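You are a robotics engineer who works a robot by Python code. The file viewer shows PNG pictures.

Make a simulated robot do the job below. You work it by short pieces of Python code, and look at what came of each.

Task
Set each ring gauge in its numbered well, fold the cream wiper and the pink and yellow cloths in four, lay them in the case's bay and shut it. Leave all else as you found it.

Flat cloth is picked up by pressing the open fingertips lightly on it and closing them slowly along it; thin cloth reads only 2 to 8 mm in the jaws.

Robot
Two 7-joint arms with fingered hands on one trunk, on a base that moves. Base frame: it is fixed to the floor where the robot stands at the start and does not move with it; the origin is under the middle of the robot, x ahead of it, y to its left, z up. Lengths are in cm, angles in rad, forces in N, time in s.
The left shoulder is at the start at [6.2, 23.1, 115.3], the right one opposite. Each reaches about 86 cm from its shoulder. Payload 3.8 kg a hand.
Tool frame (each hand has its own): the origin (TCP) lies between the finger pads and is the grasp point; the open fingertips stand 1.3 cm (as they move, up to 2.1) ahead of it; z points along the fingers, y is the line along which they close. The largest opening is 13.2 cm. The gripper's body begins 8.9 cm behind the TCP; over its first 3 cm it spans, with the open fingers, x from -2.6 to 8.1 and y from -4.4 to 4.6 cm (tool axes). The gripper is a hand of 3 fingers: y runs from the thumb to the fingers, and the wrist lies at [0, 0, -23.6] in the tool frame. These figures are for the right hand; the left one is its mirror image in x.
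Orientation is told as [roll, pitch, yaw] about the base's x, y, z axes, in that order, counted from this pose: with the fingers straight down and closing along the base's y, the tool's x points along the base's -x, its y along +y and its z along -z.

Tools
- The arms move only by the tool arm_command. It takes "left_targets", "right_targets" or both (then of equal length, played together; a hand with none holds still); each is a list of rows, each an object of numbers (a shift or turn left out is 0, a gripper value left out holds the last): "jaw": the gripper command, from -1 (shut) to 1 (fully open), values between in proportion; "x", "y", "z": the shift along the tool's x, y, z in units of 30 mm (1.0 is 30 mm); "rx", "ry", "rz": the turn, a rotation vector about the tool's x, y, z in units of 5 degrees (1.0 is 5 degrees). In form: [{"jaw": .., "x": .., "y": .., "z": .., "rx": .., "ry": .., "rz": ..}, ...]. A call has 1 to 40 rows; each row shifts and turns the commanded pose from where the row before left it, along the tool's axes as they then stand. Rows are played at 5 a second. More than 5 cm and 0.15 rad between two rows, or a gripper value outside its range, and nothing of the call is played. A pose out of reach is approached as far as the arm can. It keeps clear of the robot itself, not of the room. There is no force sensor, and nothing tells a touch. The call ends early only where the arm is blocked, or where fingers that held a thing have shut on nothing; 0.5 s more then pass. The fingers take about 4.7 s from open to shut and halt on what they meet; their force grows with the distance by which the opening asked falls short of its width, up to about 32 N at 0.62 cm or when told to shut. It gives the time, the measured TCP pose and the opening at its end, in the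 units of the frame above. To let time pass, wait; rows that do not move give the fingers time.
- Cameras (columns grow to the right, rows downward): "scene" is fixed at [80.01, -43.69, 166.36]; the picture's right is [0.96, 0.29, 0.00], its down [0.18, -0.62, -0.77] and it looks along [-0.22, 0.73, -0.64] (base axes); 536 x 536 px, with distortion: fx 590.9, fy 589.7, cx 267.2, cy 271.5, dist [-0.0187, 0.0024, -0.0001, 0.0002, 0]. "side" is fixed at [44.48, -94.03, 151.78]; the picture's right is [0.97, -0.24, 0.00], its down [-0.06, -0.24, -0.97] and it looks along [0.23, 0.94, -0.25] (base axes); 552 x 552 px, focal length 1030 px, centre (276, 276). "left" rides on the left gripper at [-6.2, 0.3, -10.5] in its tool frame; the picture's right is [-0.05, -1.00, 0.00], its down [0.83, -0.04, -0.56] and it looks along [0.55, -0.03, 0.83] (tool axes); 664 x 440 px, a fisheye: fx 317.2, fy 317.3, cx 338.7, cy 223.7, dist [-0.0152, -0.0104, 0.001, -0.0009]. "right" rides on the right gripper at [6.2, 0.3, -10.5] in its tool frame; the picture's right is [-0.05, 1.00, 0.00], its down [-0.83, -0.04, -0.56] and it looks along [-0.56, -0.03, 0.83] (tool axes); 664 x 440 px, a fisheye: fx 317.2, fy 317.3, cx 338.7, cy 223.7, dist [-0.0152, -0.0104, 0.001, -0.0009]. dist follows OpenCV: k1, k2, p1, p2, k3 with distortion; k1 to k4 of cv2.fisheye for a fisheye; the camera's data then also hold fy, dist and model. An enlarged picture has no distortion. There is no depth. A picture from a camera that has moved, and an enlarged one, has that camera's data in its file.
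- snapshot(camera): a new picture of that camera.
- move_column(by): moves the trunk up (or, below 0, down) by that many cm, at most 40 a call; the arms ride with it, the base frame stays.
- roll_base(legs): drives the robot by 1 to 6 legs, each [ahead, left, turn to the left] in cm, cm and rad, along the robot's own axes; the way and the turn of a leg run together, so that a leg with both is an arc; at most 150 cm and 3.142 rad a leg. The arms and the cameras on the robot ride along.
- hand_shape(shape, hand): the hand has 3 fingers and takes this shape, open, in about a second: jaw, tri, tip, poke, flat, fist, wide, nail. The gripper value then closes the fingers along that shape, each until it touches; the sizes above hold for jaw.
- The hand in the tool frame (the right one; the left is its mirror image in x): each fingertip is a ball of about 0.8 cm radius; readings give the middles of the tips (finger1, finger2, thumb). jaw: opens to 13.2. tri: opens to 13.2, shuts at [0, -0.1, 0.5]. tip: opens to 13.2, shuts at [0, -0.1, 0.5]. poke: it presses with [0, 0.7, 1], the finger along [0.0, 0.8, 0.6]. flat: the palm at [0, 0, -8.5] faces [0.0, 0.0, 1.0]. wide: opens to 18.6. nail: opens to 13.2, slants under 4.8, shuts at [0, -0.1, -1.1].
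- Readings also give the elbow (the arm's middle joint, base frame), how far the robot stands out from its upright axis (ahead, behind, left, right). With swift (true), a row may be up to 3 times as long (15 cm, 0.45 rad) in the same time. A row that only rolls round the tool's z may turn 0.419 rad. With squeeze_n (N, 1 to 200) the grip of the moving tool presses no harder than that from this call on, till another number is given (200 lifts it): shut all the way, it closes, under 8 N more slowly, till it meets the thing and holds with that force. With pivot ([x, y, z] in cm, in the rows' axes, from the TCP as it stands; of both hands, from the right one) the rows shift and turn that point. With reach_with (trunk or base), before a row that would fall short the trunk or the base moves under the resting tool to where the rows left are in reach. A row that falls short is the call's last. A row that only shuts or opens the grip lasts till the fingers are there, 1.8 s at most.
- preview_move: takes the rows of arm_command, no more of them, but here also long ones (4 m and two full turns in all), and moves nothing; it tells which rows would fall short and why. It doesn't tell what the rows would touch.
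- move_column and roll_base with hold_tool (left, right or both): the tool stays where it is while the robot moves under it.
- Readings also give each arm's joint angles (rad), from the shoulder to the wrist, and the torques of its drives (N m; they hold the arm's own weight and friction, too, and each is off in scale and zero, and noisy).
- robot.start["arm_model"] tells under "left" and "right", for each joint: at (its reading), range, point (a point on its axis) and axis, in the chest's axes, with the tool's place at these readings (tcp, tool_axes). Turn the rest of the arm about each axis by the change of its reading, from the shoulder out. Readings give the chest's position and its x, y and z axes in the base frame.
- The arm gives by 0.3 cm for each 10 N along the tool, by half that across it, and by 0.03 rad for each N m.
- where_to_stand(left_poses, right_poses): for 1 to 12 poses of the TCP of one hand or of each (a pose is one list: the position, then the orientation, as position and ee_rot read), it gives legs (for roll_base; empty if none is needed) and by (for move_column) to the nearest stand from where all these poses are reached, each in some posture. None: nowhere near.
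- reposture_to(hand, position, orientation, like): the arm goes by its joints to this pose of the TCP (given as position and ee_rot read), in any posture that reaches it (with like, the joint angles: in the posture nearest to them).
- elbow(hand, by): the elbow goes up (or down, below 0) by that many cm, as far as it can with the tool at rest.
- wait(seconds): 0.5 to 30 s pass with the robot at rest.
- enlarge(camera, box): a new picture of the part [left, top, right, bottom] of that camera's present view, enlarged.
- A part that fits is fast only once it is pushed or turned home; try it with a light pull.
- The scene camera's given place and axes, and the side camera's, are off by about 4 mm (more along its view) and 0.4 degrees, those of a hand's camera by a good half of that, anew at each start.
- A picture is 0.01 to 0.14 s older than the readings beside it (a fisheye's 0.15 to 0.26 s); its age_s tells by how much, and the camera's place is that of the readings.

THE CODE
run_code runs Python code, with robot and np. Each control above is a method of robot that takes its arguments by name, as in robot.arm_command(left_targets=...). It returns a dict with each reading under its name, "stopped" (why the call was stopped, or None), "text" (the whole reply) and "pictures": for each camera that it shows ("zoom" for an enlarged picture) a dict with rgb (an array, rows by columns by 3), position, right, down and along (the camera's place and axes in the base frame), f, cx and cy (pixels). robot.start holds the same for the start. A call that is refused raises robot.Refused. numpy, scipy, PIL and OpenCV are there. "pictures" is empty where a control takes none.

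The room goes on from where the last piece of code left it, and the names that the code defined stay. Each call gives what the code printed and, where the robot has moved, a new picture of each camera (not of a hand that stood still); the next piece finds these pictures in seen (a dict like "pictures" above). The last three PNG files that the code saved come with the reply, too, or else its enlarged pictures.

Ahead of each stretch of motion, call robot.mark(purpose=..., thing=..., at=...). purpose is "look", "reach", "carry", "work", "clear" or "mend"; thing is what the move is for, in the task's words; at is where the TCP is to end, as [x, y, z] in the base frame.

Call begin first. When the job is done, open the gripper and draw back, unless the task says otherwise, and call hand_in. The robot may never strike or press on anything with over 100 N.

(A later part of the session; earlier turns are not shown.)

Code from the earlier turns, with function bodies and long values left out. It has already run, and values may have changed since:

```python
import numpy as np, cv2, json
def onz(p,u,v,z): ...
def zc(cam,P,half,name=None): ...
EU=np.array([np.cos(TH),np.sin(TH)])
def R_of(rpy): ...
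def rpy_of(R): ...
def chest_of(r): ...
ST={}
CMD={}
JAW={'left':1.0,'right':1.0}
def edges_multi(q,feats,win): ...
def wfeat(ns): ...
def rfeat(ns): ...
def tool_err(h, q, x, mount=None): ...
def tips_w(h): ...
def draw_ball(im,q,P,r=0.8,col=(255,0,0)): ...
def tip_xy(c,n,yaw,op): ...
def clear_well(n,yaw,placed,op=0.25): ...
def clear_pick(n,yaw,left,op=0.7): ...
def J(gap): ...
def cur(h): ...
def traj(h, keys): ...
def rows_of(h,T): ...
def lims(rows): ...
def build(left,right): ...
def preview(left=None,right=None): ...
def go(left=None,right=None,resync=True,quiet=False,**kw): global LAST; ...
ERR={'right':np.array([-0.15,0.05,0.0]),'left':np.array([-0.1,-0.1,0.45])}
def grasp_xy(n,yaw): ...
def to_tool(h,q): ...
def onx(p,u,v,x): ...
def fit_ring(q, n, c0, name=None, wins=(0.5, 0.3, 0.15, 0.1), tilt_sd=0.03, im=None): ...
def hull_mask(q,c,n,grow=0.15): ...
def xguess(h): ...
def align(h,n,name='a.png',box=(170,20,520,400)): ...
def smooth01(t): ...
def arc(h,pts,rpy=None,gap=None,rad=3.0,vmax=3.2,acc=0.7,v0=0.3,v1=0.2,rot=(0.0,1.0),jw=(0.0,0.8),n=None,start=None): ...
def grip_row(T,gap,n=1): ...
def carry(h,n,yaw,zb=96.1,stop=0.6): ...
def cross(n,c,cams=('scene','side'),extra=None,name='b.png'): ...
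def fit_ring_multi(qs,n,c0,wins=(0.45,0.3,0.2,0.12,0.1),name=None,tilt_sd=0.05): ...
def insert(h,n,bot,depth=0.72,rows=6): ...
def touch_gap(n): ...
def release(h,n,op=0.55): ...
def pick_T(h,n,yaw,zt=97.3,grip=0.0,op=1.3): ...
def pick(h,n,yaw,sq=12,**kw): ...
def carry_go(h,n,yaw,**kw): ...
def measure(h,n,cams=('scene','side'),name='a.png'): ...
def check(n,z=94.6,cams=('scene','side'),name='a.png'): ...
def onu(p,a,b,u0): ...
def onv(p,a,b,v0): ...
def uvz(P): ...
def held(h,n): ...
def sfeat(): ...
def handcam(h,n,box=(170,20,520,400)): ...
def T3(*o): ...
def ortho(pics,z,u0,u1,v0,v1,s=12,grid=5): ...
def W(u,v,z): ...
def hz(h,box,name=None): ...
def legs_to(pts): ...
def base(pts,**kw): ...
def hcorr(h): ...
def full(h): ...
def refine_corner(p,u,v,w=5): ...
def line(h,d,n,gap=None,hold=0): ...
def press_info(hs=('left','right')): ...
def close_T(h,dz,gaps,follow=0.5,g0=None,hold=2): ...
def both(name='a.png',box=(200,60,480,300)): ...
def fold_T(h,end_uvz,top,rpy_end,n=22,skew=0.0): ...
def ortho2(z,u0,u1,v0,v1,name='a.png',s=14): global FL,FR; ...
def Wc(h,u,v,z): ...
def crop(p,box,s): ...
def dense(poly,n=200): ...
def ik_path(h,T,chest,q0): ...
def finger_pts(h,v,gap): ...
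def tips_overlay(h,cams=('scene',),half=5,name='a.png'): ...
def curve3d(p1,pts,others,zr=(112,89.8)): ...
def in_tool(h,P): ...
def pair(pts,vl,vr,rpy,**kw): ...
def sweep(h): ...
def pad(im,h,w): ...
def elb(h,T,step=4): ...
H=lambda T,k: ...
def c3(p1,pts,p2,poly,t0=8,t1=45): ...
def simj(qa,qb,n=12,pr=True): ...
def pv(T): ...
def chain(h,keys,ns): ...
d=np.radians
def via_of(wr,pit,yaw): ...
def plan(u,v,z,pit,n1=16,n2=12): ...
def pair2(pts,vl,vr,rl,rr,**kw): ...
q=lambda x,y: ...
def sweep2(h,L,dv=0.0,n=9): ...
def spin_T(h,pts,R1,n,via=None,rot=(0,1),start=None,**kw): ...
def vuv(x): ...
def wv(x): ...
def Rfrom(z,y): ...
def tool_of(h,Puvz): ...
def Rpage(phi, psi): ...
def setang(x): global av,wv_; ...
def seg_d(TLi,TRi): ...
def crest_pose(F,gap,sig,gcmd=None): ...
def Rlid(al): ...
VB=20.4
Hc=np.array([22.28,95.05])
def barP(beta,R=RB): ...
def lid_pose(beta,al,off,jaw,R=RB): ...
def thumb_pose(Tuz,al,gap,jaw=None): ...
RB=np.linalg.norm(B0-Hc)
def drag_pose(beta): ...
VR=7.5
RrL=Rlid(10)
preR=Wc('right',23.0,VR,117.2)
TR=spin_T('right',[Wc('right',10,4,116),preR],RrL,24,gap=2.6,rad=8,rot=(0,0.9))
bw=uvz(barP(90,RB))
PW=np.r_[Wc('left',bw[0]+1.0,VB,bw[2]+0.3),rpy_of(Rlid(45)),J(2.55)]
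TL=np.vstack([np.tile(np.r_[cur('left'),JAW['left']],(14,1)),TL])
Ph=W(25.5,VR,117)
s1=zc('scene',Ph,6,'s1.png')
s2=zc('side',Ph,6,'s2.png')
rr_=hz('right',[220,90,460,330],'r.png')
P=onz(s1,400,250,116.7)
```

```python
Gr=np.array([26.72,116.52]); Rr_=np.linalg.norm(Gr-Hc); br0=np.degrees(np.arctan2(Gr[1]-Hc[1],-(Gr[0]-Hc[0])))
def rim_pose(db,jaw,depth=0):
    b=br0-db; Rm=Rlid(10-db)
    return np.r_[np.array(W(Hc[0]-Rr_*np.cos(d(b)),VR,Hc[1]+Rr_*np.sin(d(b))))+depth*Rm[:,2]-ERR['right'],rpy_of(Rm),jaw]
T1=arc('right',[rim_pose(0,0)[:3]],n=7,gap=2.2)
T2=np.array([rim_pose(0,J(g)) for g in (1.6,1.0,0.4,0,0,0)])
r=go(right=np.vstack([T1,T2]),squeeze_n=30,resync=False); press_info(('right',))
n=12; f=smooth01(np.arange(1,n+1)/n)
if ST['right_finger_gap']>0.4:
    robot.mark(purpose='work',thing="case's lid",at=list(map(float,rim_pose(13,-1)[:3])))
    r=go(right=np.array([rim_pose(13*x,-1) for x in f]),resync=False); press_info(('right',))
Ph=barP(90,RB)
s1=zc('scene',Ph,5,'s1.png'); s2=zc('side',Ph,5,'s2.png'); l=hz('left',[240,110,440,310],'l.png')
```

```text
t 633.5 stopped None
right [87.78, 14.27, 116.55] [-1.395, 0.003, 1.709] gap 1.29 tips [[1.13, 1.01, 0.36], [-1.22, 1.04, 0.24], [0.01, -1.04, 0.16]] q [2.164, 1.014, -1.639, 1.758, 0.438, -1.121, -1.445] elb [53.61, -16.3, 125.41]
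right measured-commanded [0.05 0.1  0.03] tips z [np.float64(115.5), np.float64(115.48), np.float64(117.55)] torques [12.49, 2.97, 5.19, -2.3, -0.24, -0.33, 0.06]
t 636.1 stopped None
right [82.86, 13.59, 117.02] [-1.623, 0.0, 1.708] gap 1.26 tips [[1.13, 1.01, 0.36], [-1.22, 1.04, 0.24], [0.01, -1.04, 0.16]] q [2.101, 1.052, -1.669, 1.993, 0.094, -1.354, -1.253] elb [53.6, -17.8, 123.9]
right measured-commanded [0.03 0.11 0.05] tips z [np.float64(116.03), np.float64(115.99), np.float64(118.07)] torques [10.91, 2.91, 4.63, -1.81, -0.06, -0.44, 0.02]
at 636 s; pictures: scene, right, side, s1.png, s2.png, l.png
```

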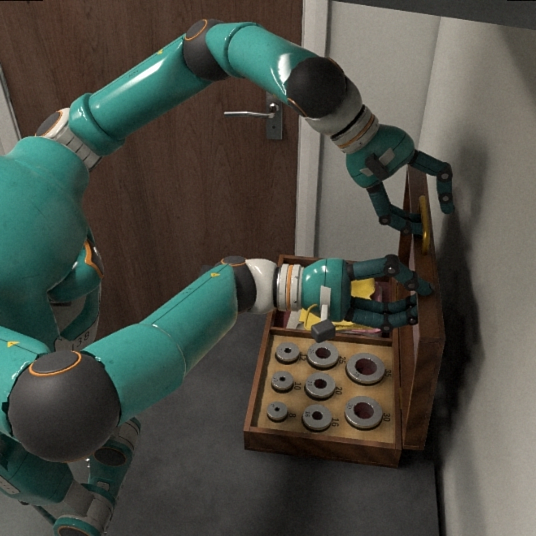

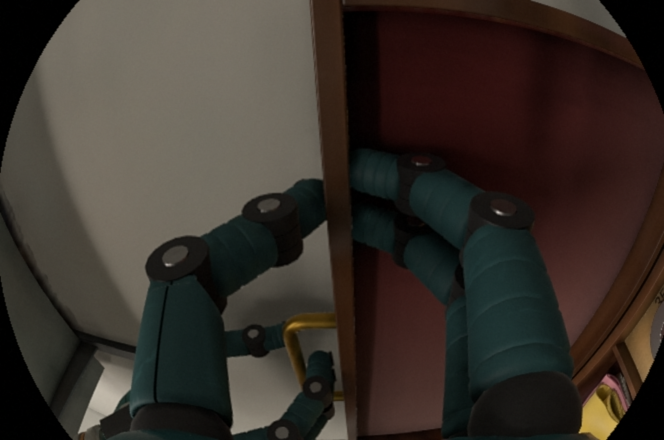

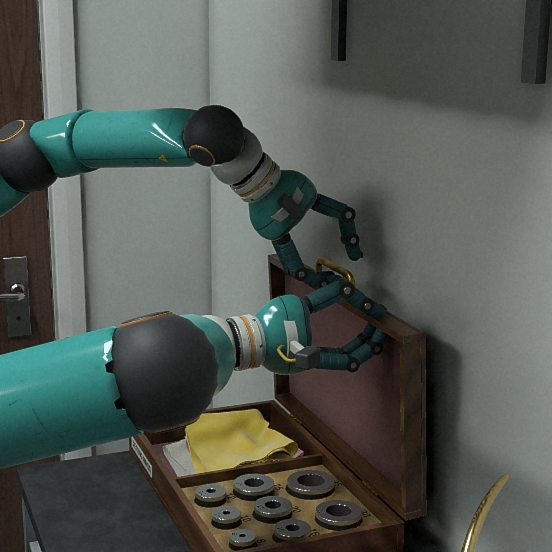

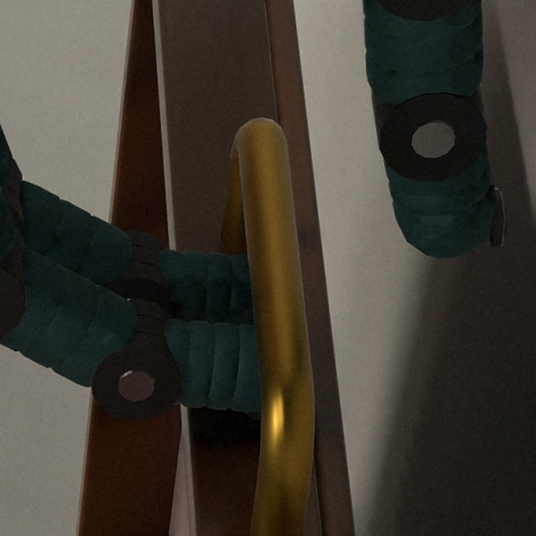

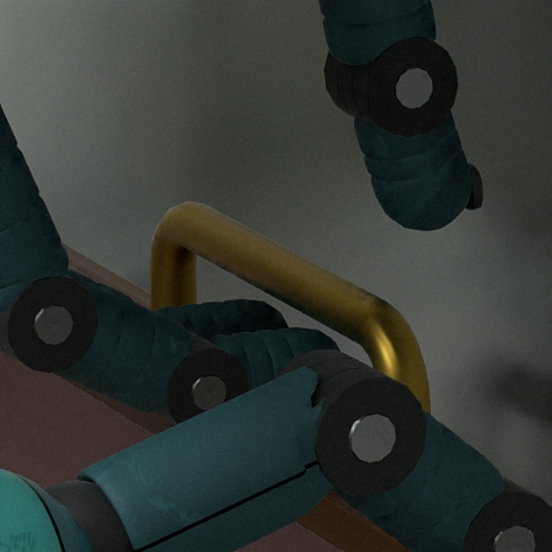

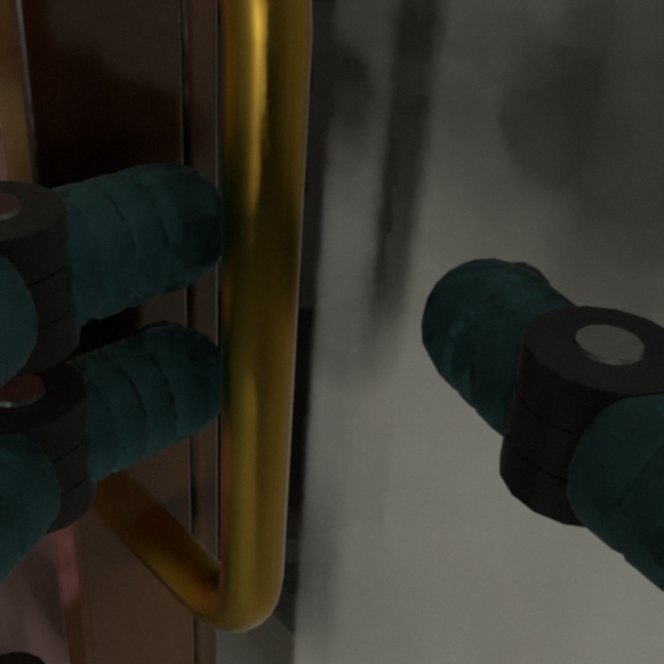

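```python
print('far corner',T3((s1,260,140),(s2,183,222)))
print('near corner',T3((s1,287,400),(s2,385,335)))
print('bar'); c3(l,[(266,60),(260,250),(255,400),(250,540)],s2,[(195,224),(250,252),(310,282),(370,313)],t0=8,t1=20)
c3(l,[(266,60),(260,250),(255,400),(250,540)],s1,[(261,140),(271,250),(280,330),(287,400)],t0=8,t1=20)
print('thumb',T3((s1,442,213),(s2,421,183),(l,487,323)))
print('finger',T3((s2,300,372),(l,165,388)))
print([np.round(uvz(t+ERR['left']),2) for t in tips_w('left')])
```

```text
far corner (array([ 22.26,  24.63, 120.24]), [0.01, 0.01])
near corner (array([ 22.35,  16.31, 120.15]), [0.08, 0.08])
bar
(266, 60) [ 22.75  23.73 120.07] 0.2
(260, 250) [ 22.64  21.58 120.17] 0.2
(255, 400) [ 22.51  19.54 120.28] 0.1
(250, 540) [ 22.38  17.27 120.38] 0.2
(266, 60) [ 22.2   23.96 120.68] 1.4
(260, 250) [ 22.16  21.93 120.69] 0.2
(255, 400) [ 22.17  19.9  120.65] 0.1
(250, 540) [ 22.2   17.52 120.57] 0.2
thumb (array([ 25.06,  20.38, 121.74]), [0.09, 0.03, 0.11])
finger (array([ 22.15,  19.1 , 118.79]), [0.04, 0.04])
[array([ 22.18,  21.59, 118.58]), array([ 22.19,  19.16, 118.6 ]), array([ 25.11,  20.35, 121.66])]
at 636 s; pictures: none, as the robot has not moved
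```

```python
RB2=25.2
def cage_pose(beta,al,jaw=-1,dz=-1.1):
    Rm=Rlid(al); return np.r_[barP(beta,RB2)-Rm[:,2]*dz-ERR['left']-[0,0,0.1],rpy_of(Rm),jaw]
sl=np.r_[CMD['left'][0],cur('left')[3:6],JAW['left']]; C=cage_pose(90,45); print(uvz(C[:3]+ERR['left']))
rows=[]
for g,x in [(2.1,0.08),(1.7,0.2),(1.3,0.33),(0.9,0.46),(0.5,0.6),(0.1,0.72),(0,0.85),(0,1),(0,1)]:
    t=C.copy(); t[:3]=sl[:3]+x*(C[:3]-sl[:3]); t[6]=J(g); rows.append(t)
robot.mark(purpose='reach',thing="case's lid",at=list(map(float,C[:3])))
r=go(left=np.array(rows),squeeze_n=15,resync=False); press_info(('left',))
print([np.round(uvz(t+ERR['left']),2) for t in tips_w('left')])
s1=zc('scene',Ph,5,'s1.png'); s2=zc('side',Ph,5,'s2.png'); l=hz('left',[240,110,440,310],'l.png')
```

```text
[ 23.06  20.4  119.37]
t 638.2 stopped None
left [82.1, 26.82, 119.03] [-0.785, 0.002, 1.707] gap 0.0 tips [[-1.21, 0.38, 0.5], [1.09, 0.21, 0.36], [-0.09, -0.26, 0.31]] q [2.449, 0.695, -1.644, 1.229, -1.66, 1.223, 1.11] elb [44.5, 45.61, 132.4]
left measured-commanded [0.05 0.04 0.08] tips z [np.float64(118.83), np.float64(119.05), np.float64(119.41)] torques [10.93, 5.28, 6.06, -4.31, -0.14, -0.07, -0.01]
[array([ 23.2 ,  21.64, 118.83]), array([ 23.21,  19.34, 119.05]), array([ 23.51,  20.52, 119.41])]
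at 638 s; pictures: scene, left, side, s1.png, s2.png, l.png
```

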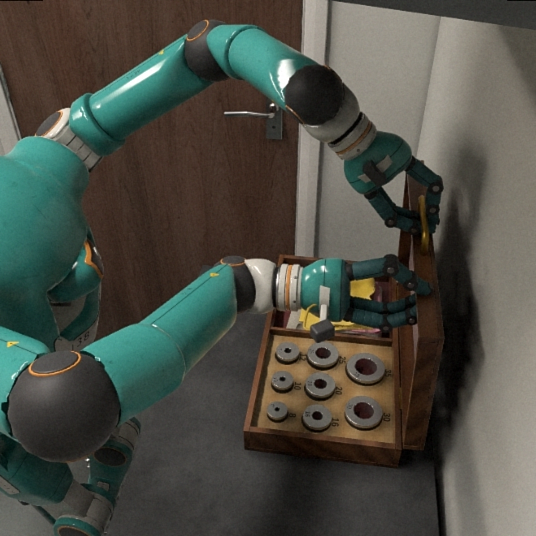

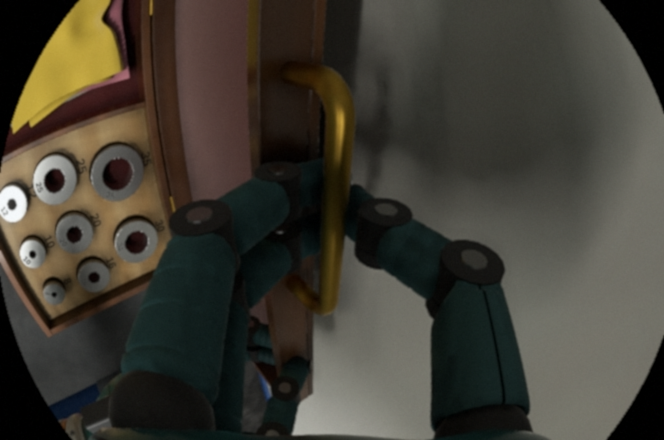

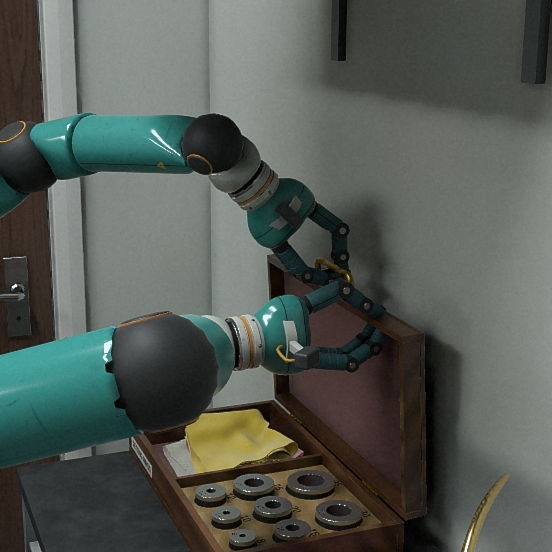

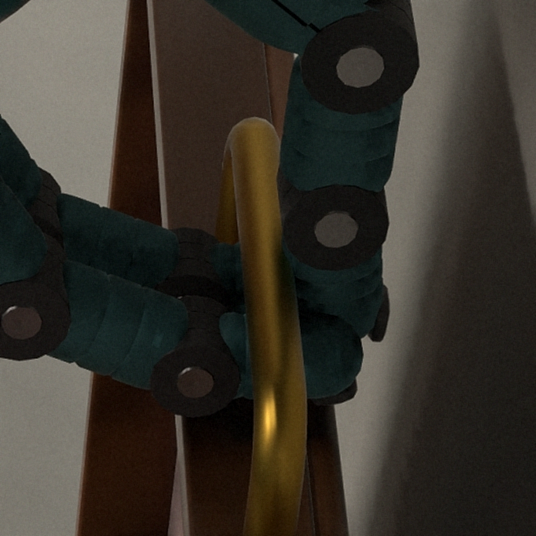

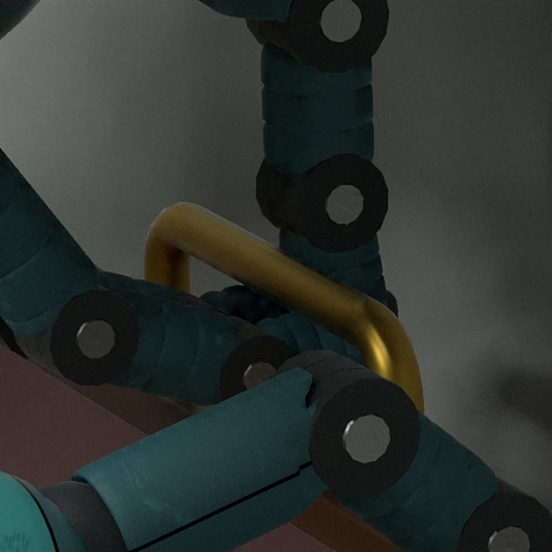

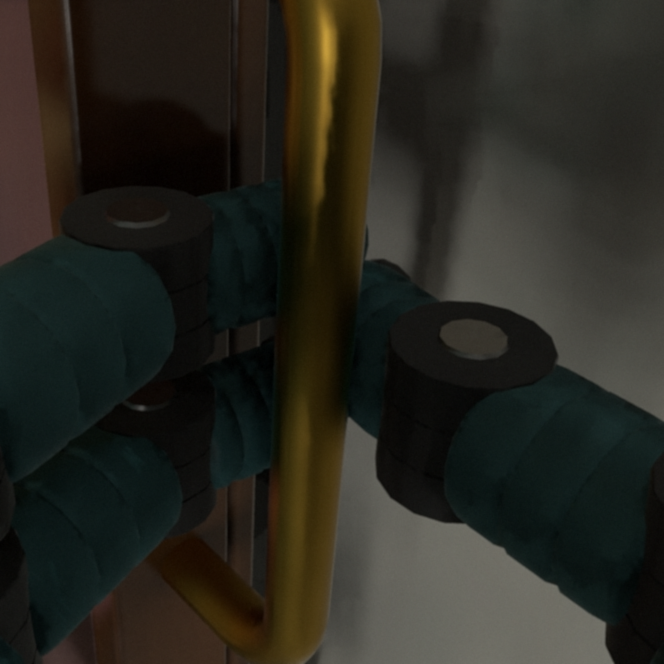

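```python
sr=np.r_[CMD['right'][0],cur('right')[3:6],JAW['right']]; zr=R_of(sr[3:6])[:,2]
op=[]
for g,x in [(1.3,0),(1.8,0),(2.3,0.3),(2.8,1.1)]:
    t=sr.copy(); t[6]=J(g); t[:3]-=zr*x; op.append(t)
op=np.array(op)
TR=np.vstack([op,spin_T('right',[sr[:3]-zr*6,Wc('right',9,-11,114)],Rlid(50),16,start=op[-1],gap=6,v0=1.0,rad=4,rot=(0.2,1),jw=(0.25,1))])
n=29; f=smooth01(np.arange(1,n+1)/n); f=0.75*f+0.25*np.arange(1,n+1)/n
TL=np.vstack([np.tile(C,(11,1)),[cage_pose(90+(9-90)*x,45-2*x,dz=-1.15) for x in f]])
TR=H(TR,len(TL)-len(TR))
elb('left',TL,6); elb('right',TR,8); preview(left=TL,right=TR)
print([round(seg_d(TL[i],TR[i]),1) for i in range(0,40,3)])
```

```text
left 5 [ 2.34  0.69 -1.45  1.23 -1.8   1.34  1.1 ] 0.0 elb [-10.19  44.99 129.84] wr [  6.23  20.68 135.66]
left 11 [ 2.34  0.7  -1.44  1.25 -1.81  1.35  1.11] 0.0 elb [-10.22  45.23 129.85] wr [  5.86  20.68 135.62]
left 17 [ 2.37  0.79 -1.44  1.53 -1.82  1.41  1.29] 0.0 elb [-11.29  48.05 131.  ] wr [  0.16  20.68 134.8 ]
left 23 [ 2.4   0.87 -1.47  1.91 -1.83  1.47  1.6 ] 0.0 elb [-12.47  50.28 132.  ] wr [ -8.34  20.68 130.89]
left 29 [ 2.4   0.84 -1.56  2.22 -1.91  1.5   1.94] 0.0 elb [-12.02  49.28 131.74] wr [-15.33  20.68 123.63]
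left 35 [ 2.35  0.72 -1.68  2.34 -2.06  1.52  2.2 ] 0.0 elb [-10.25  46.13 129.72] wr [-18.59  20.68 116.4 ]
left 39 [ 2.32  0.68 -1.73  2.36 -2.13  1.53  2.27] 0.02 elb [ -9.43  44.95 128.31] wr [-19.16  20.68 113.81]
right 7 [ 1.91  1.16 -1.42  2.25  0.1  -1.5  -1.41] 0.0 elb [-13.01 -23.53 120.45] wr [ -8.02   5.63 116.05]
right 15 [ 1.95  1.68 -1.18  2.24  1.15 -1.21 -1.97] 0.0 elb [-26.47 -32.89 124.11] wr [ -9.31  -8.71 128.02]
right 23 [ 2.04  1.65 -1.22  2.04  1.48 -1.33 -2.22] 0.0 elb [-25.93 -32.34 125.02] wr [ -6.1 -11.1 132.1]
right 31 [ 2.05  1.65 -1.23  2.04  1.48 -1.33 -2.22] 0.0 elb [-25.97 -32.33 125.09] wr [ -6.1 -11.1 132.1]
right 39 [ 2.05  1.65 -1.24  2.04  1.48 -1.33 -2.22] 0.0 elb [-25.97 -32.33 125.1 ] wr [ -6.1 -11.1 132.1]
{'left_targets': (40, array([1.69, 0.  ])), 'right_targets': (40, array([2.28, 0.09]))}
every row is in reach
left fingertips at the last pose, as now bent (base frame): [[57.3, 24.5, 97.3], [57.7, 22.1, 97.3], [57.8, 23.4, 97.8]]
right fingertips at the last pose, as now bent (base frame): [[72.4, -7.8, 113.2], [72.1, -5.5, 113.2], [73.7, -6.4, 114.5]]
[np.float64(13.5), np.float64(13.6), np.float64(15.2), np.float64(21.4), np.float64(27.6), np.float64(31.2), np.float64(32.2), np.float64(31.8), np.float64(31.8), np.float64(32.5), np.float64(33.7), np.float64(35.2), np.float64(36.6), np.float64(37.4)]
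at 638 s; pictures: scene, side
```

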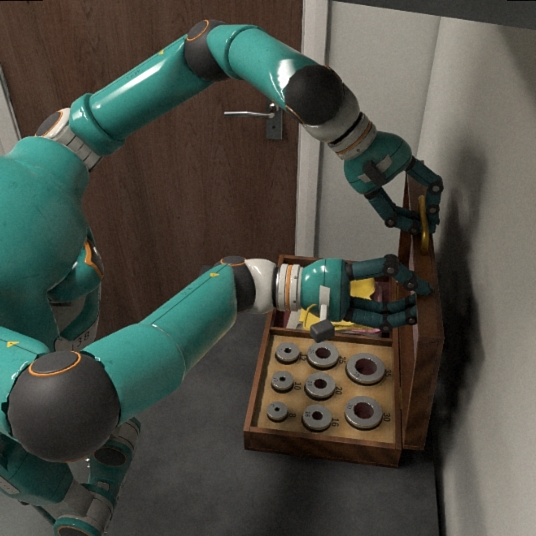

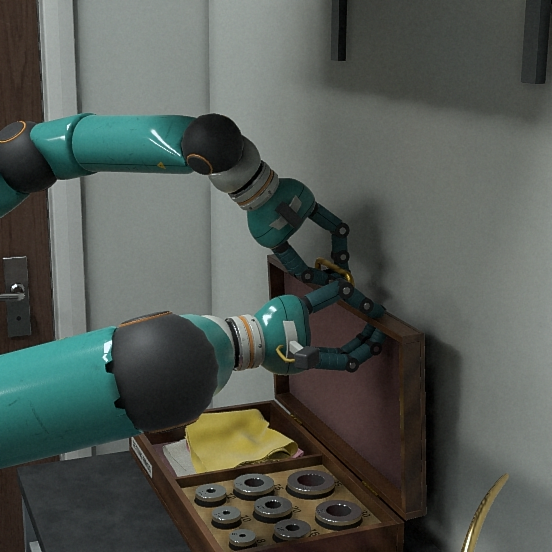

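```python
am=robot.start['arm_model']['left']; 
try: print([j['range'] for j in (am['joints'] if isinstance(am,dict) else am)])
except Exception as ex: print(type(am), list(am)[:5])
TL=np.vstack([np.tile(C,(11,1)),[cage_pose(90+(9-90)*x,45+1.5*x,dz=-1.15) for x in f]])
robot.mark(purpose='work',thing="case's lid",at=list(map(float,cage_pose(3,46.5)[:3])))
r=go(left=TL,right=TR,resync=False); press_info(('left',))
print([np.round(uvz(t+ERR['left']),2) for t in tips_w('left')])
Ph=barP(9,RB2)
s1=zc('scene',Ph,6,'s1.png'); s2=zc('side',W(8,15,96),18,'s2.png'); l=hz('left',[220,90,460,330],'l.png')
```

```text
<class 'dict'> ['at', 'range', 'point', 'axis', 'slides']
t 646.8 stopped None
left [57.52, 23.31, 97.6] [-0.756, 0.002, 1.712] gap 0.0 tips [[-1.21, 0.38, 0.5], [1.09, 0.21, 0.36], [0.01, -0.2, 0.18]] q [2.395, 0.693, -1.784, 2.334, -2.049, 1.407, 2.253] elb [45.49, 46.2, 130.49]
right [72.85, -6.55, 114.03] [-0.7, 0.007, 1.712] gap 5.96 tips [[1.2, 3.85, 0.54], [-1.2, 3.8, 0.54], [0.04, -3.85, 0.42]] q [2.393, 1.665, -1.635, 2.047, 1.501, -1.236, -2.21] elb [39.78, -32.2, 127.49]
left measured-commanded [ 0.1  -0.01 -0.04] tips z [np.float64(97.39), np.float64(97.62), np.float64(98.03)] torques [8.95, 5.79, 6.55, -2.02, -0.52, 0.16, -0.04]
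[array([-1.66, 21.59, 97.39]), array([-1.62, 19.29, 97.62]), array([-1.45, 20.37, 98.03])]
at 647 s; pictures: scene, right, left, side, s1.png, s2.png, l.png
```

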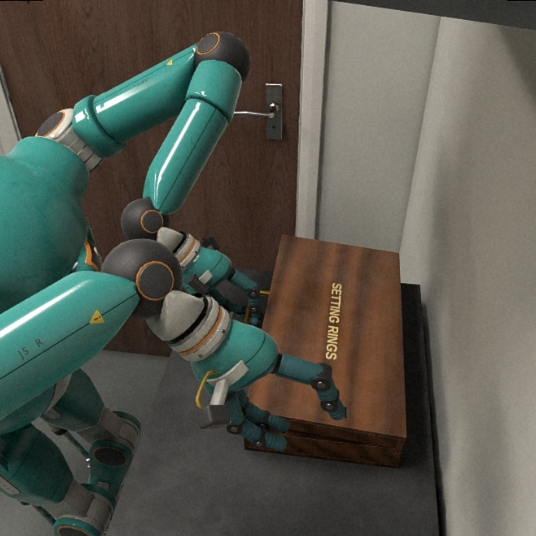

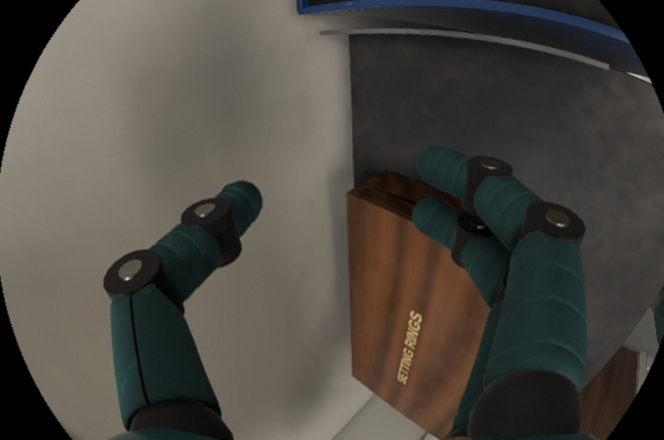

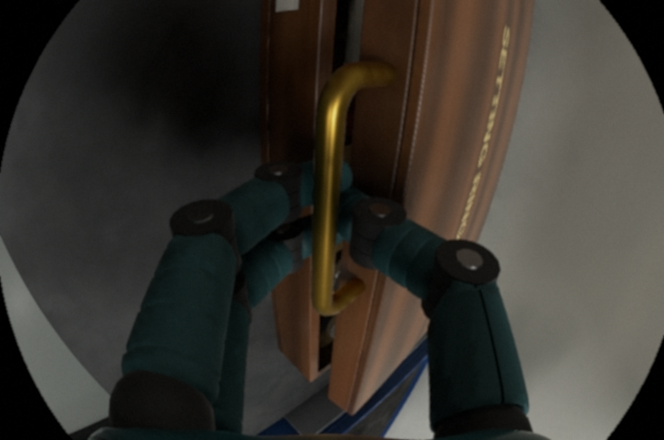

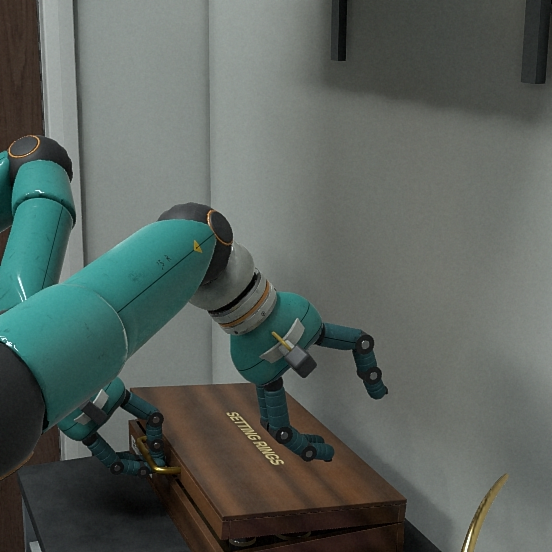

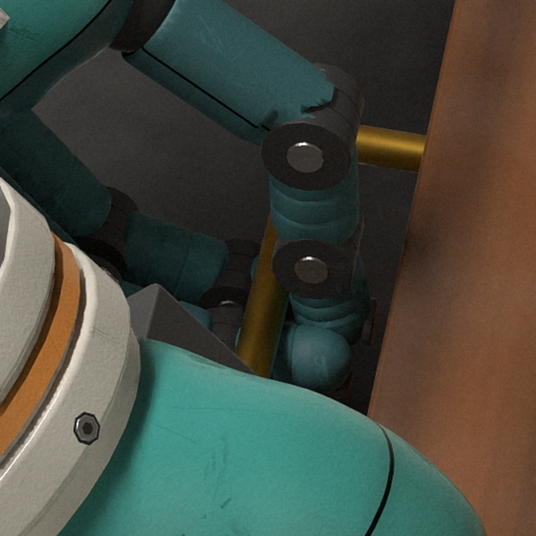

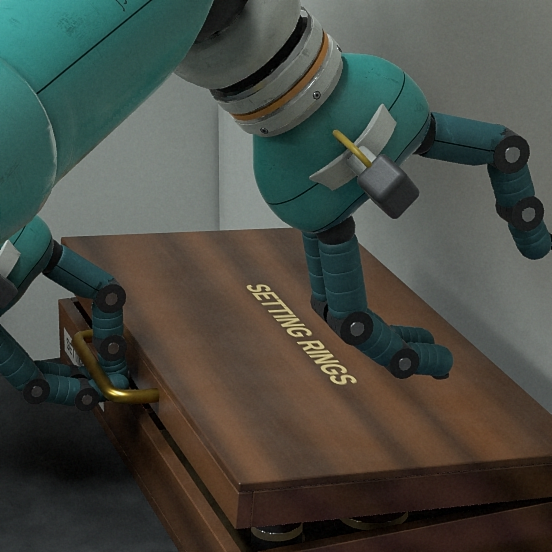

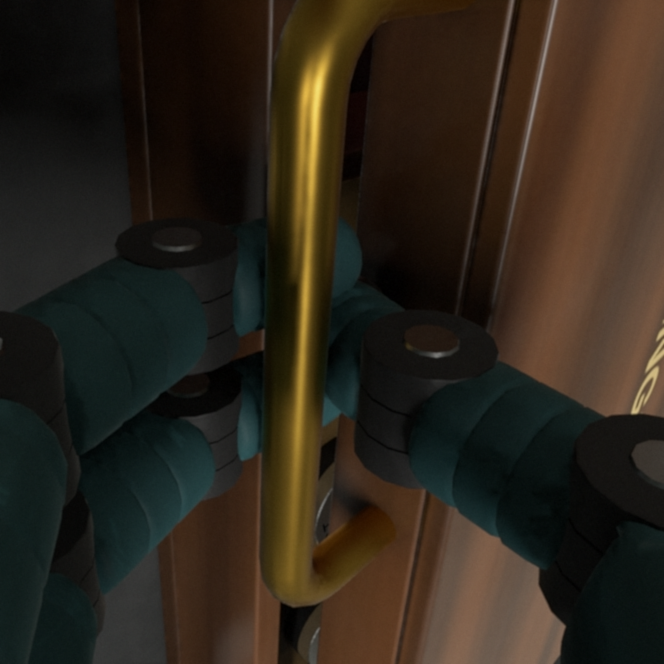

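```python
n=8; f=smooth01(np.arange(1,n+1)/n)
TL=np.array([cage_pose(9+(2.3-9)*x,46.5,dz=-1.1) for x in f])
r=go(left=TL,resync=False); press_info(('left',))
print([np.round(uvz(t+ERR['left']),2) for t in tips_w('left')])
s2=zc('side',W(8,8,95),14,'s2.png'); l=hz('left',[220,40,460,400],'l.png')
```

```text
t 648.8 stopped None
left [57.24, 23.28, 94.85] [-0.756, 0.003, 1.712] gap 0.0 tips [[-1.21, 0.38, 0.5], [1.09, 0.21, 0.36], [0.06, -0.21, 0.32]] q [2.349, 0.646, -1.829, 2.335, -2.124, 1.414, 2.318] elb [46.59, 45.19, 128.8]
left measured-commanded [0.14 0.01 0.11] tips z [np.float64(94.64), np.float64(94.87), np.float64(95.18)] torques [7.67, 3.62, 4.72, -0.35, 0.19, -0.07, 0.01]
[array([-1.94, 21.6 , 94.64]), array([-1.91, 19.3 , 94.87]), array([-1.63, 20.33, 95.18])]
at 649 s; pictures: scene, left, side, s2.png, l.png
```

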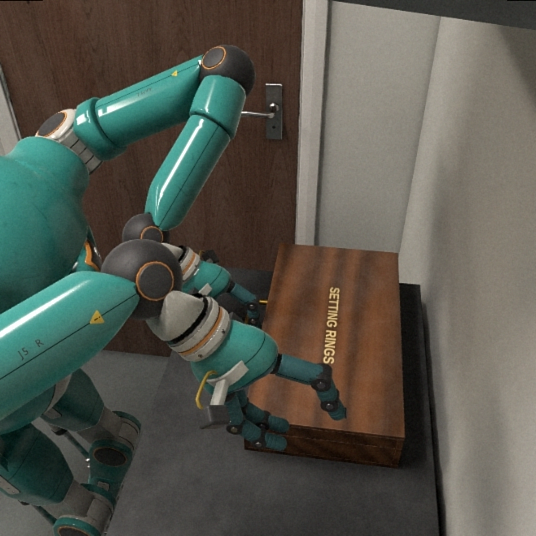

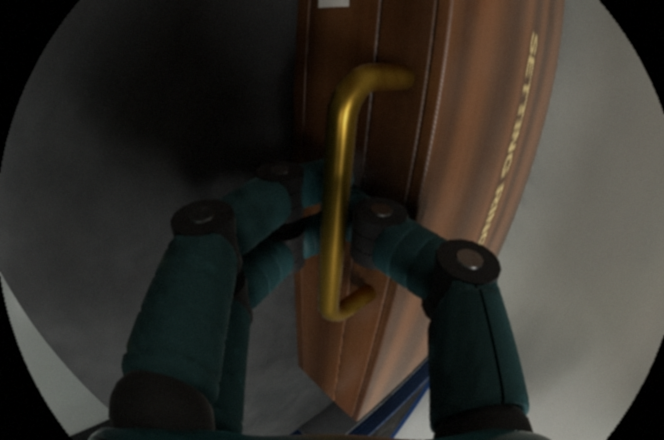

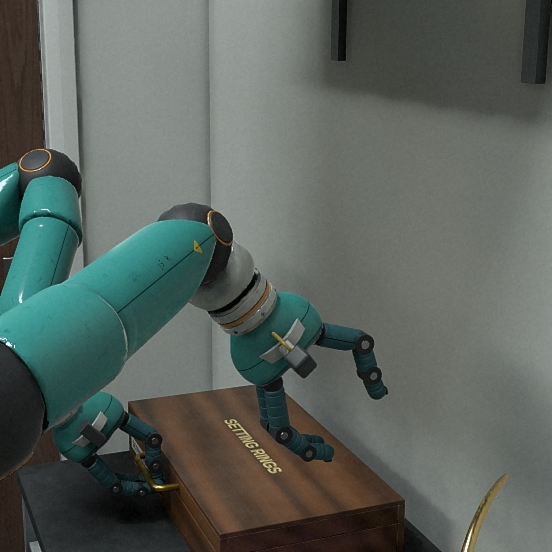

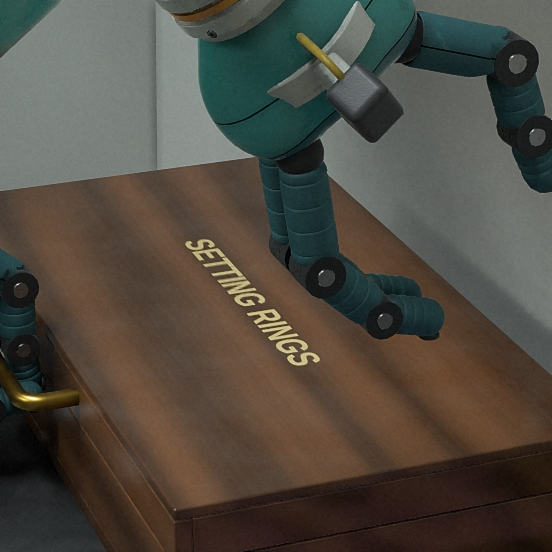

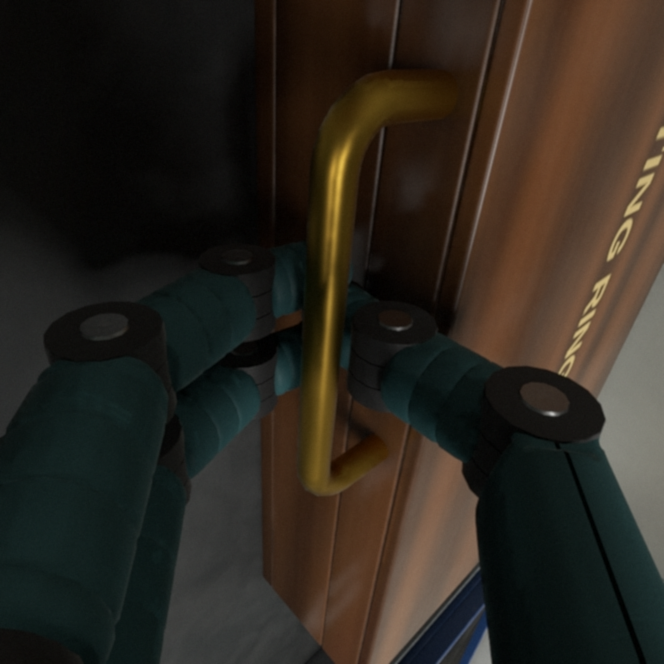

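```python
sl=np.r_[CMD['left'][0],cur('left')[3:6],JAW['left']]; zl=R_of(sl[3:6])[:,2]
op=[]
for g,dc,dz in [(0.3,0.2,0),(0.3,0.8,0),(0.6,1.4,0.1),(1.1,2.0,0.3),(1.6,2.55,0.55),(2.1,3.1,0.85),(2.6,3.65,1.25),(3.0,4.2,1.75),(3.3,4.7,2.3)]:
    t=sl.copy(); t[6]=J(g); t[:3]+=np.r_[-0.363*dc*EU,dz]; op.append(t)
op=np.array(op)
TL=np.vstack([op,spin_T('left',[op[-1,:3]-zl*3.5+[0,0,1.0],Wc('left',-8,22,112)],Rlid(80),16,start=op[-1],gap=7,v0=0.7,rad=3,rot=(0.1,1),jw=(0.3,1))])
elb('left',TL,4)
robot.mark(purpose='clear',thing="case's lid",at=list(map(float,TL[-1,:3])))
r=go(left=TL,resync=False)
s1=zc('scene',W(8,20,95),24,'s1.png'); s2=zc('side',W(8,15,95),20,'s2.png'); l=hz('left',[200,20,620,440],'l.png')
```

```text
left 3 [ 2.26  0.65 -1.74  2.36 -2.13  1.52  2.29] 0.02 elb [ -8.61  44.67 126.53] wr [-19.24  20.68 112.19]
left 7 [ 2.3   0.66 -1.71  2.38 -2.08  1.52  2.29] 0.02 elb [ -9.16  44.63 127.85] wr [-20.04  20.67 113.64]
left 11 [ 2.36  0.7  -1.65  2.4  -1.96  1.51  2.26] 0.02 elb [-10.16  45.35 129.8 ] wr [-20.77  20.68 116.63]
left 15 [ 2.41  0.84 -1.46  2.33 -1.62  1.48  2.02] 0.0 elb [-12.21  49.22 132.11] wr [-19.43  21.23 124.43]
left 19 [ 2.44  0.92 -1.37  2.16 -1.32  1.51  1.76] 0.0 elb [-13.71  51.67 133.17] wr [-16.03  21.92 131.22]
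left 23 [ 2.46  0.94 -1.37  2.02 -1.13  1.55  1.61] 0.0 elb [-14.27  52.11 133.71] wr [-12.79  22.25 134.55]
left 24 [ 2.46  0.94 -1.38  1.99 -1.1   1.55  1.58] 0.0 elb [-14.3   52.1  133.75] wr [-12.22  22.28 134.85]
t 654.9 stopped None
left [51.11, 23.99, 111.62] [-0.178, 0.004, 1.711] gap 6.92 tips [[-1.2, 4.22, 0.47], [1.24, 4.32, 0.47], [-0.02, -4.4, 0.37]] q [2.519, 0.953, -1.445, 1.995, -1.075, 1.504, 1.562] elb [39.91, 52.6, 134.8]
at 655 s; pictures: scene, left, side, s1.png, s2.png, l.png
```

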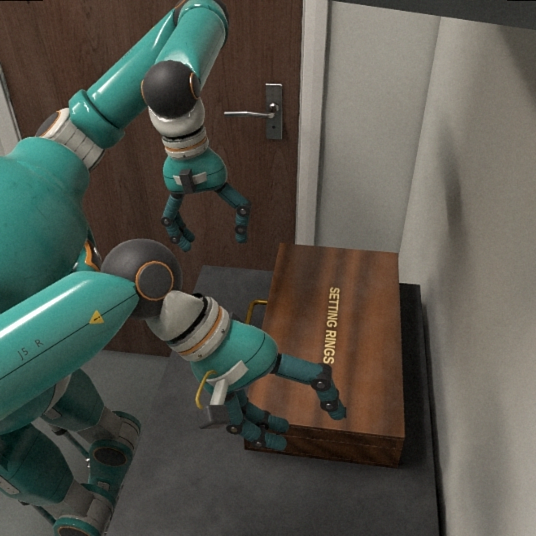

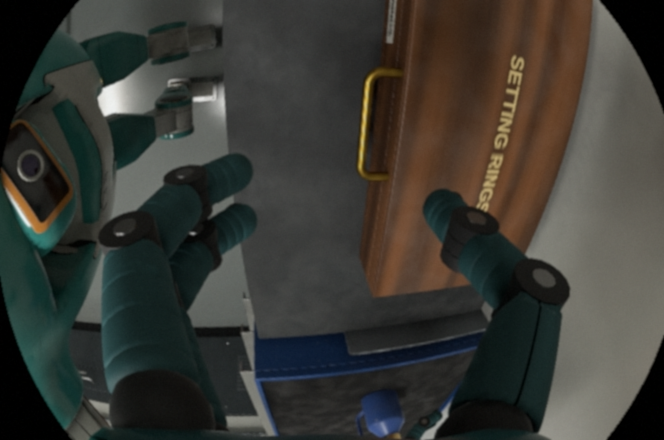

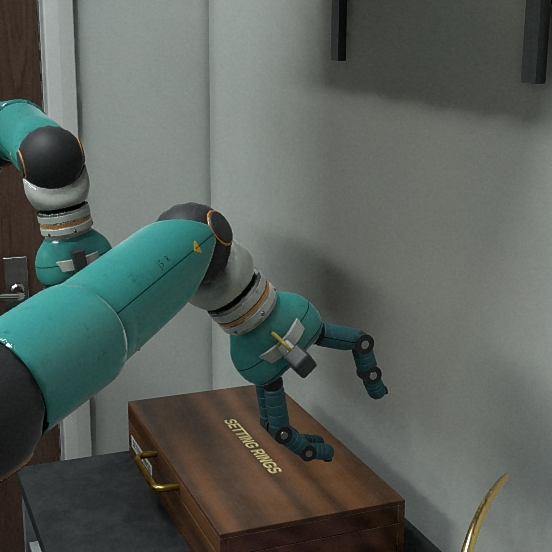

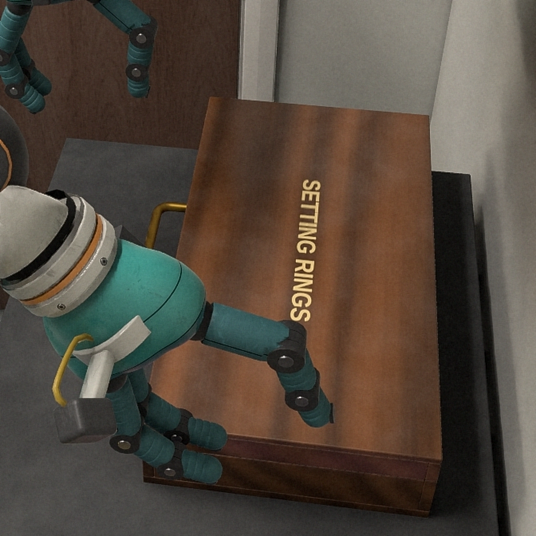

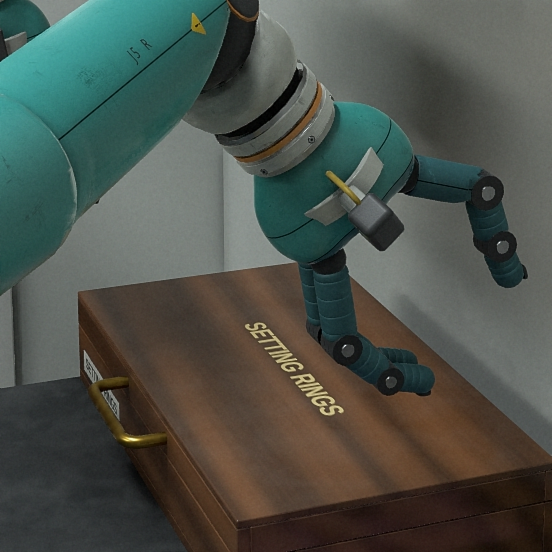

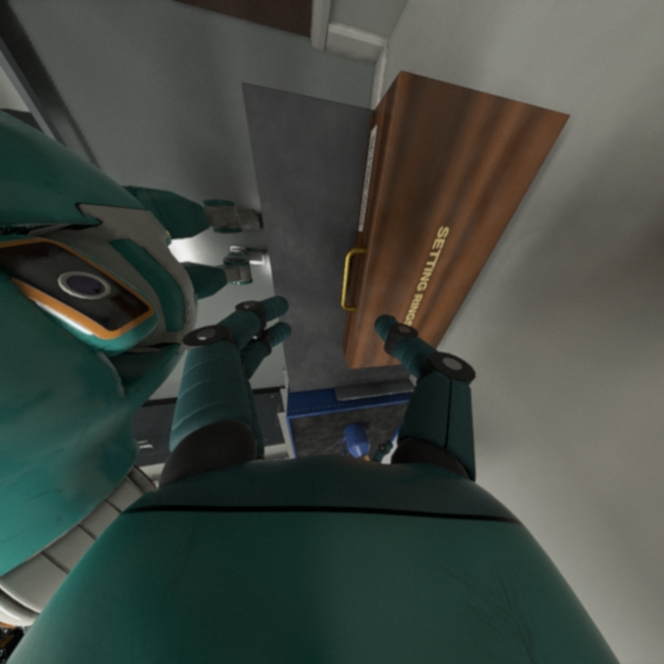

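```python
s1=zc('side',W(0,2,95),4,'s1.png'); s2=zc('side',W(0,39,95),5,'s2.png'); s3=zc('scene',W(20,0,94),6,'s3.png')
sc=zc('scene',W(8,20,95),24)
print('base corner near-right',uvz(onz(sc,429,516,90.05)),'near-left',uvz(onz(sc,144,481,90.05)))
print(uvz(ST['left_position']),ST['left_finger_gap'],uvz(ST['right_position']),ST['right_finger_gap'])
```

```text
base corner near-right [22.36  0.22 90.05] near-left [ 0.02  0.16 90.05]
[ -8.08  22.23 111.62] 6.92 [  9.16 -11.05 114.04] 5.96
at 655 s; pictures: s1.png, s2.png, s3.png
```

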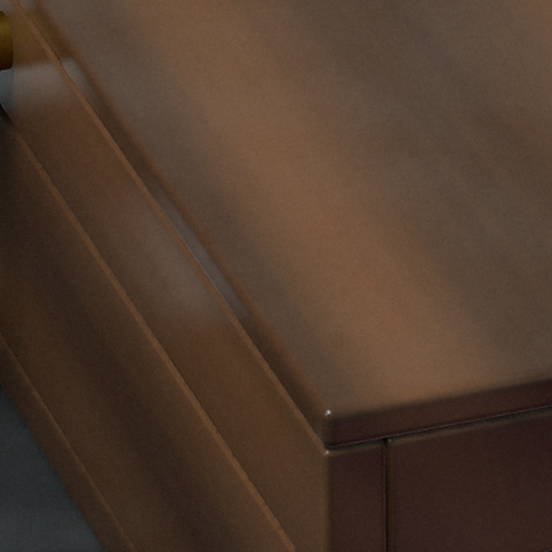

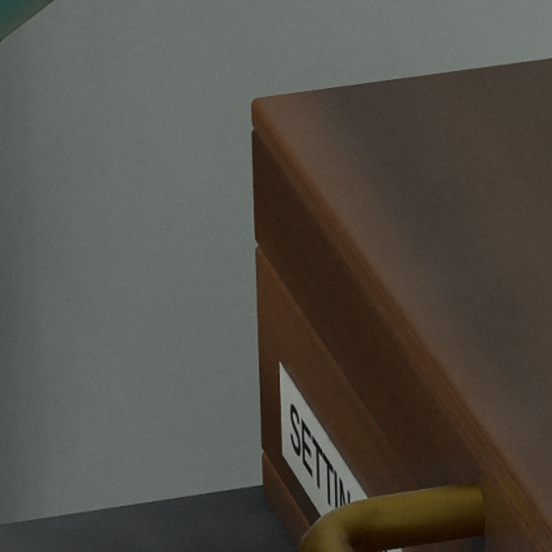

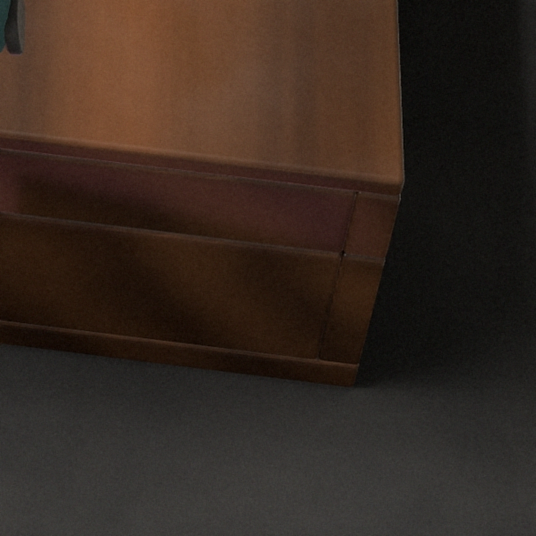

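Request:
hand_in()

```text
Handed in.
```

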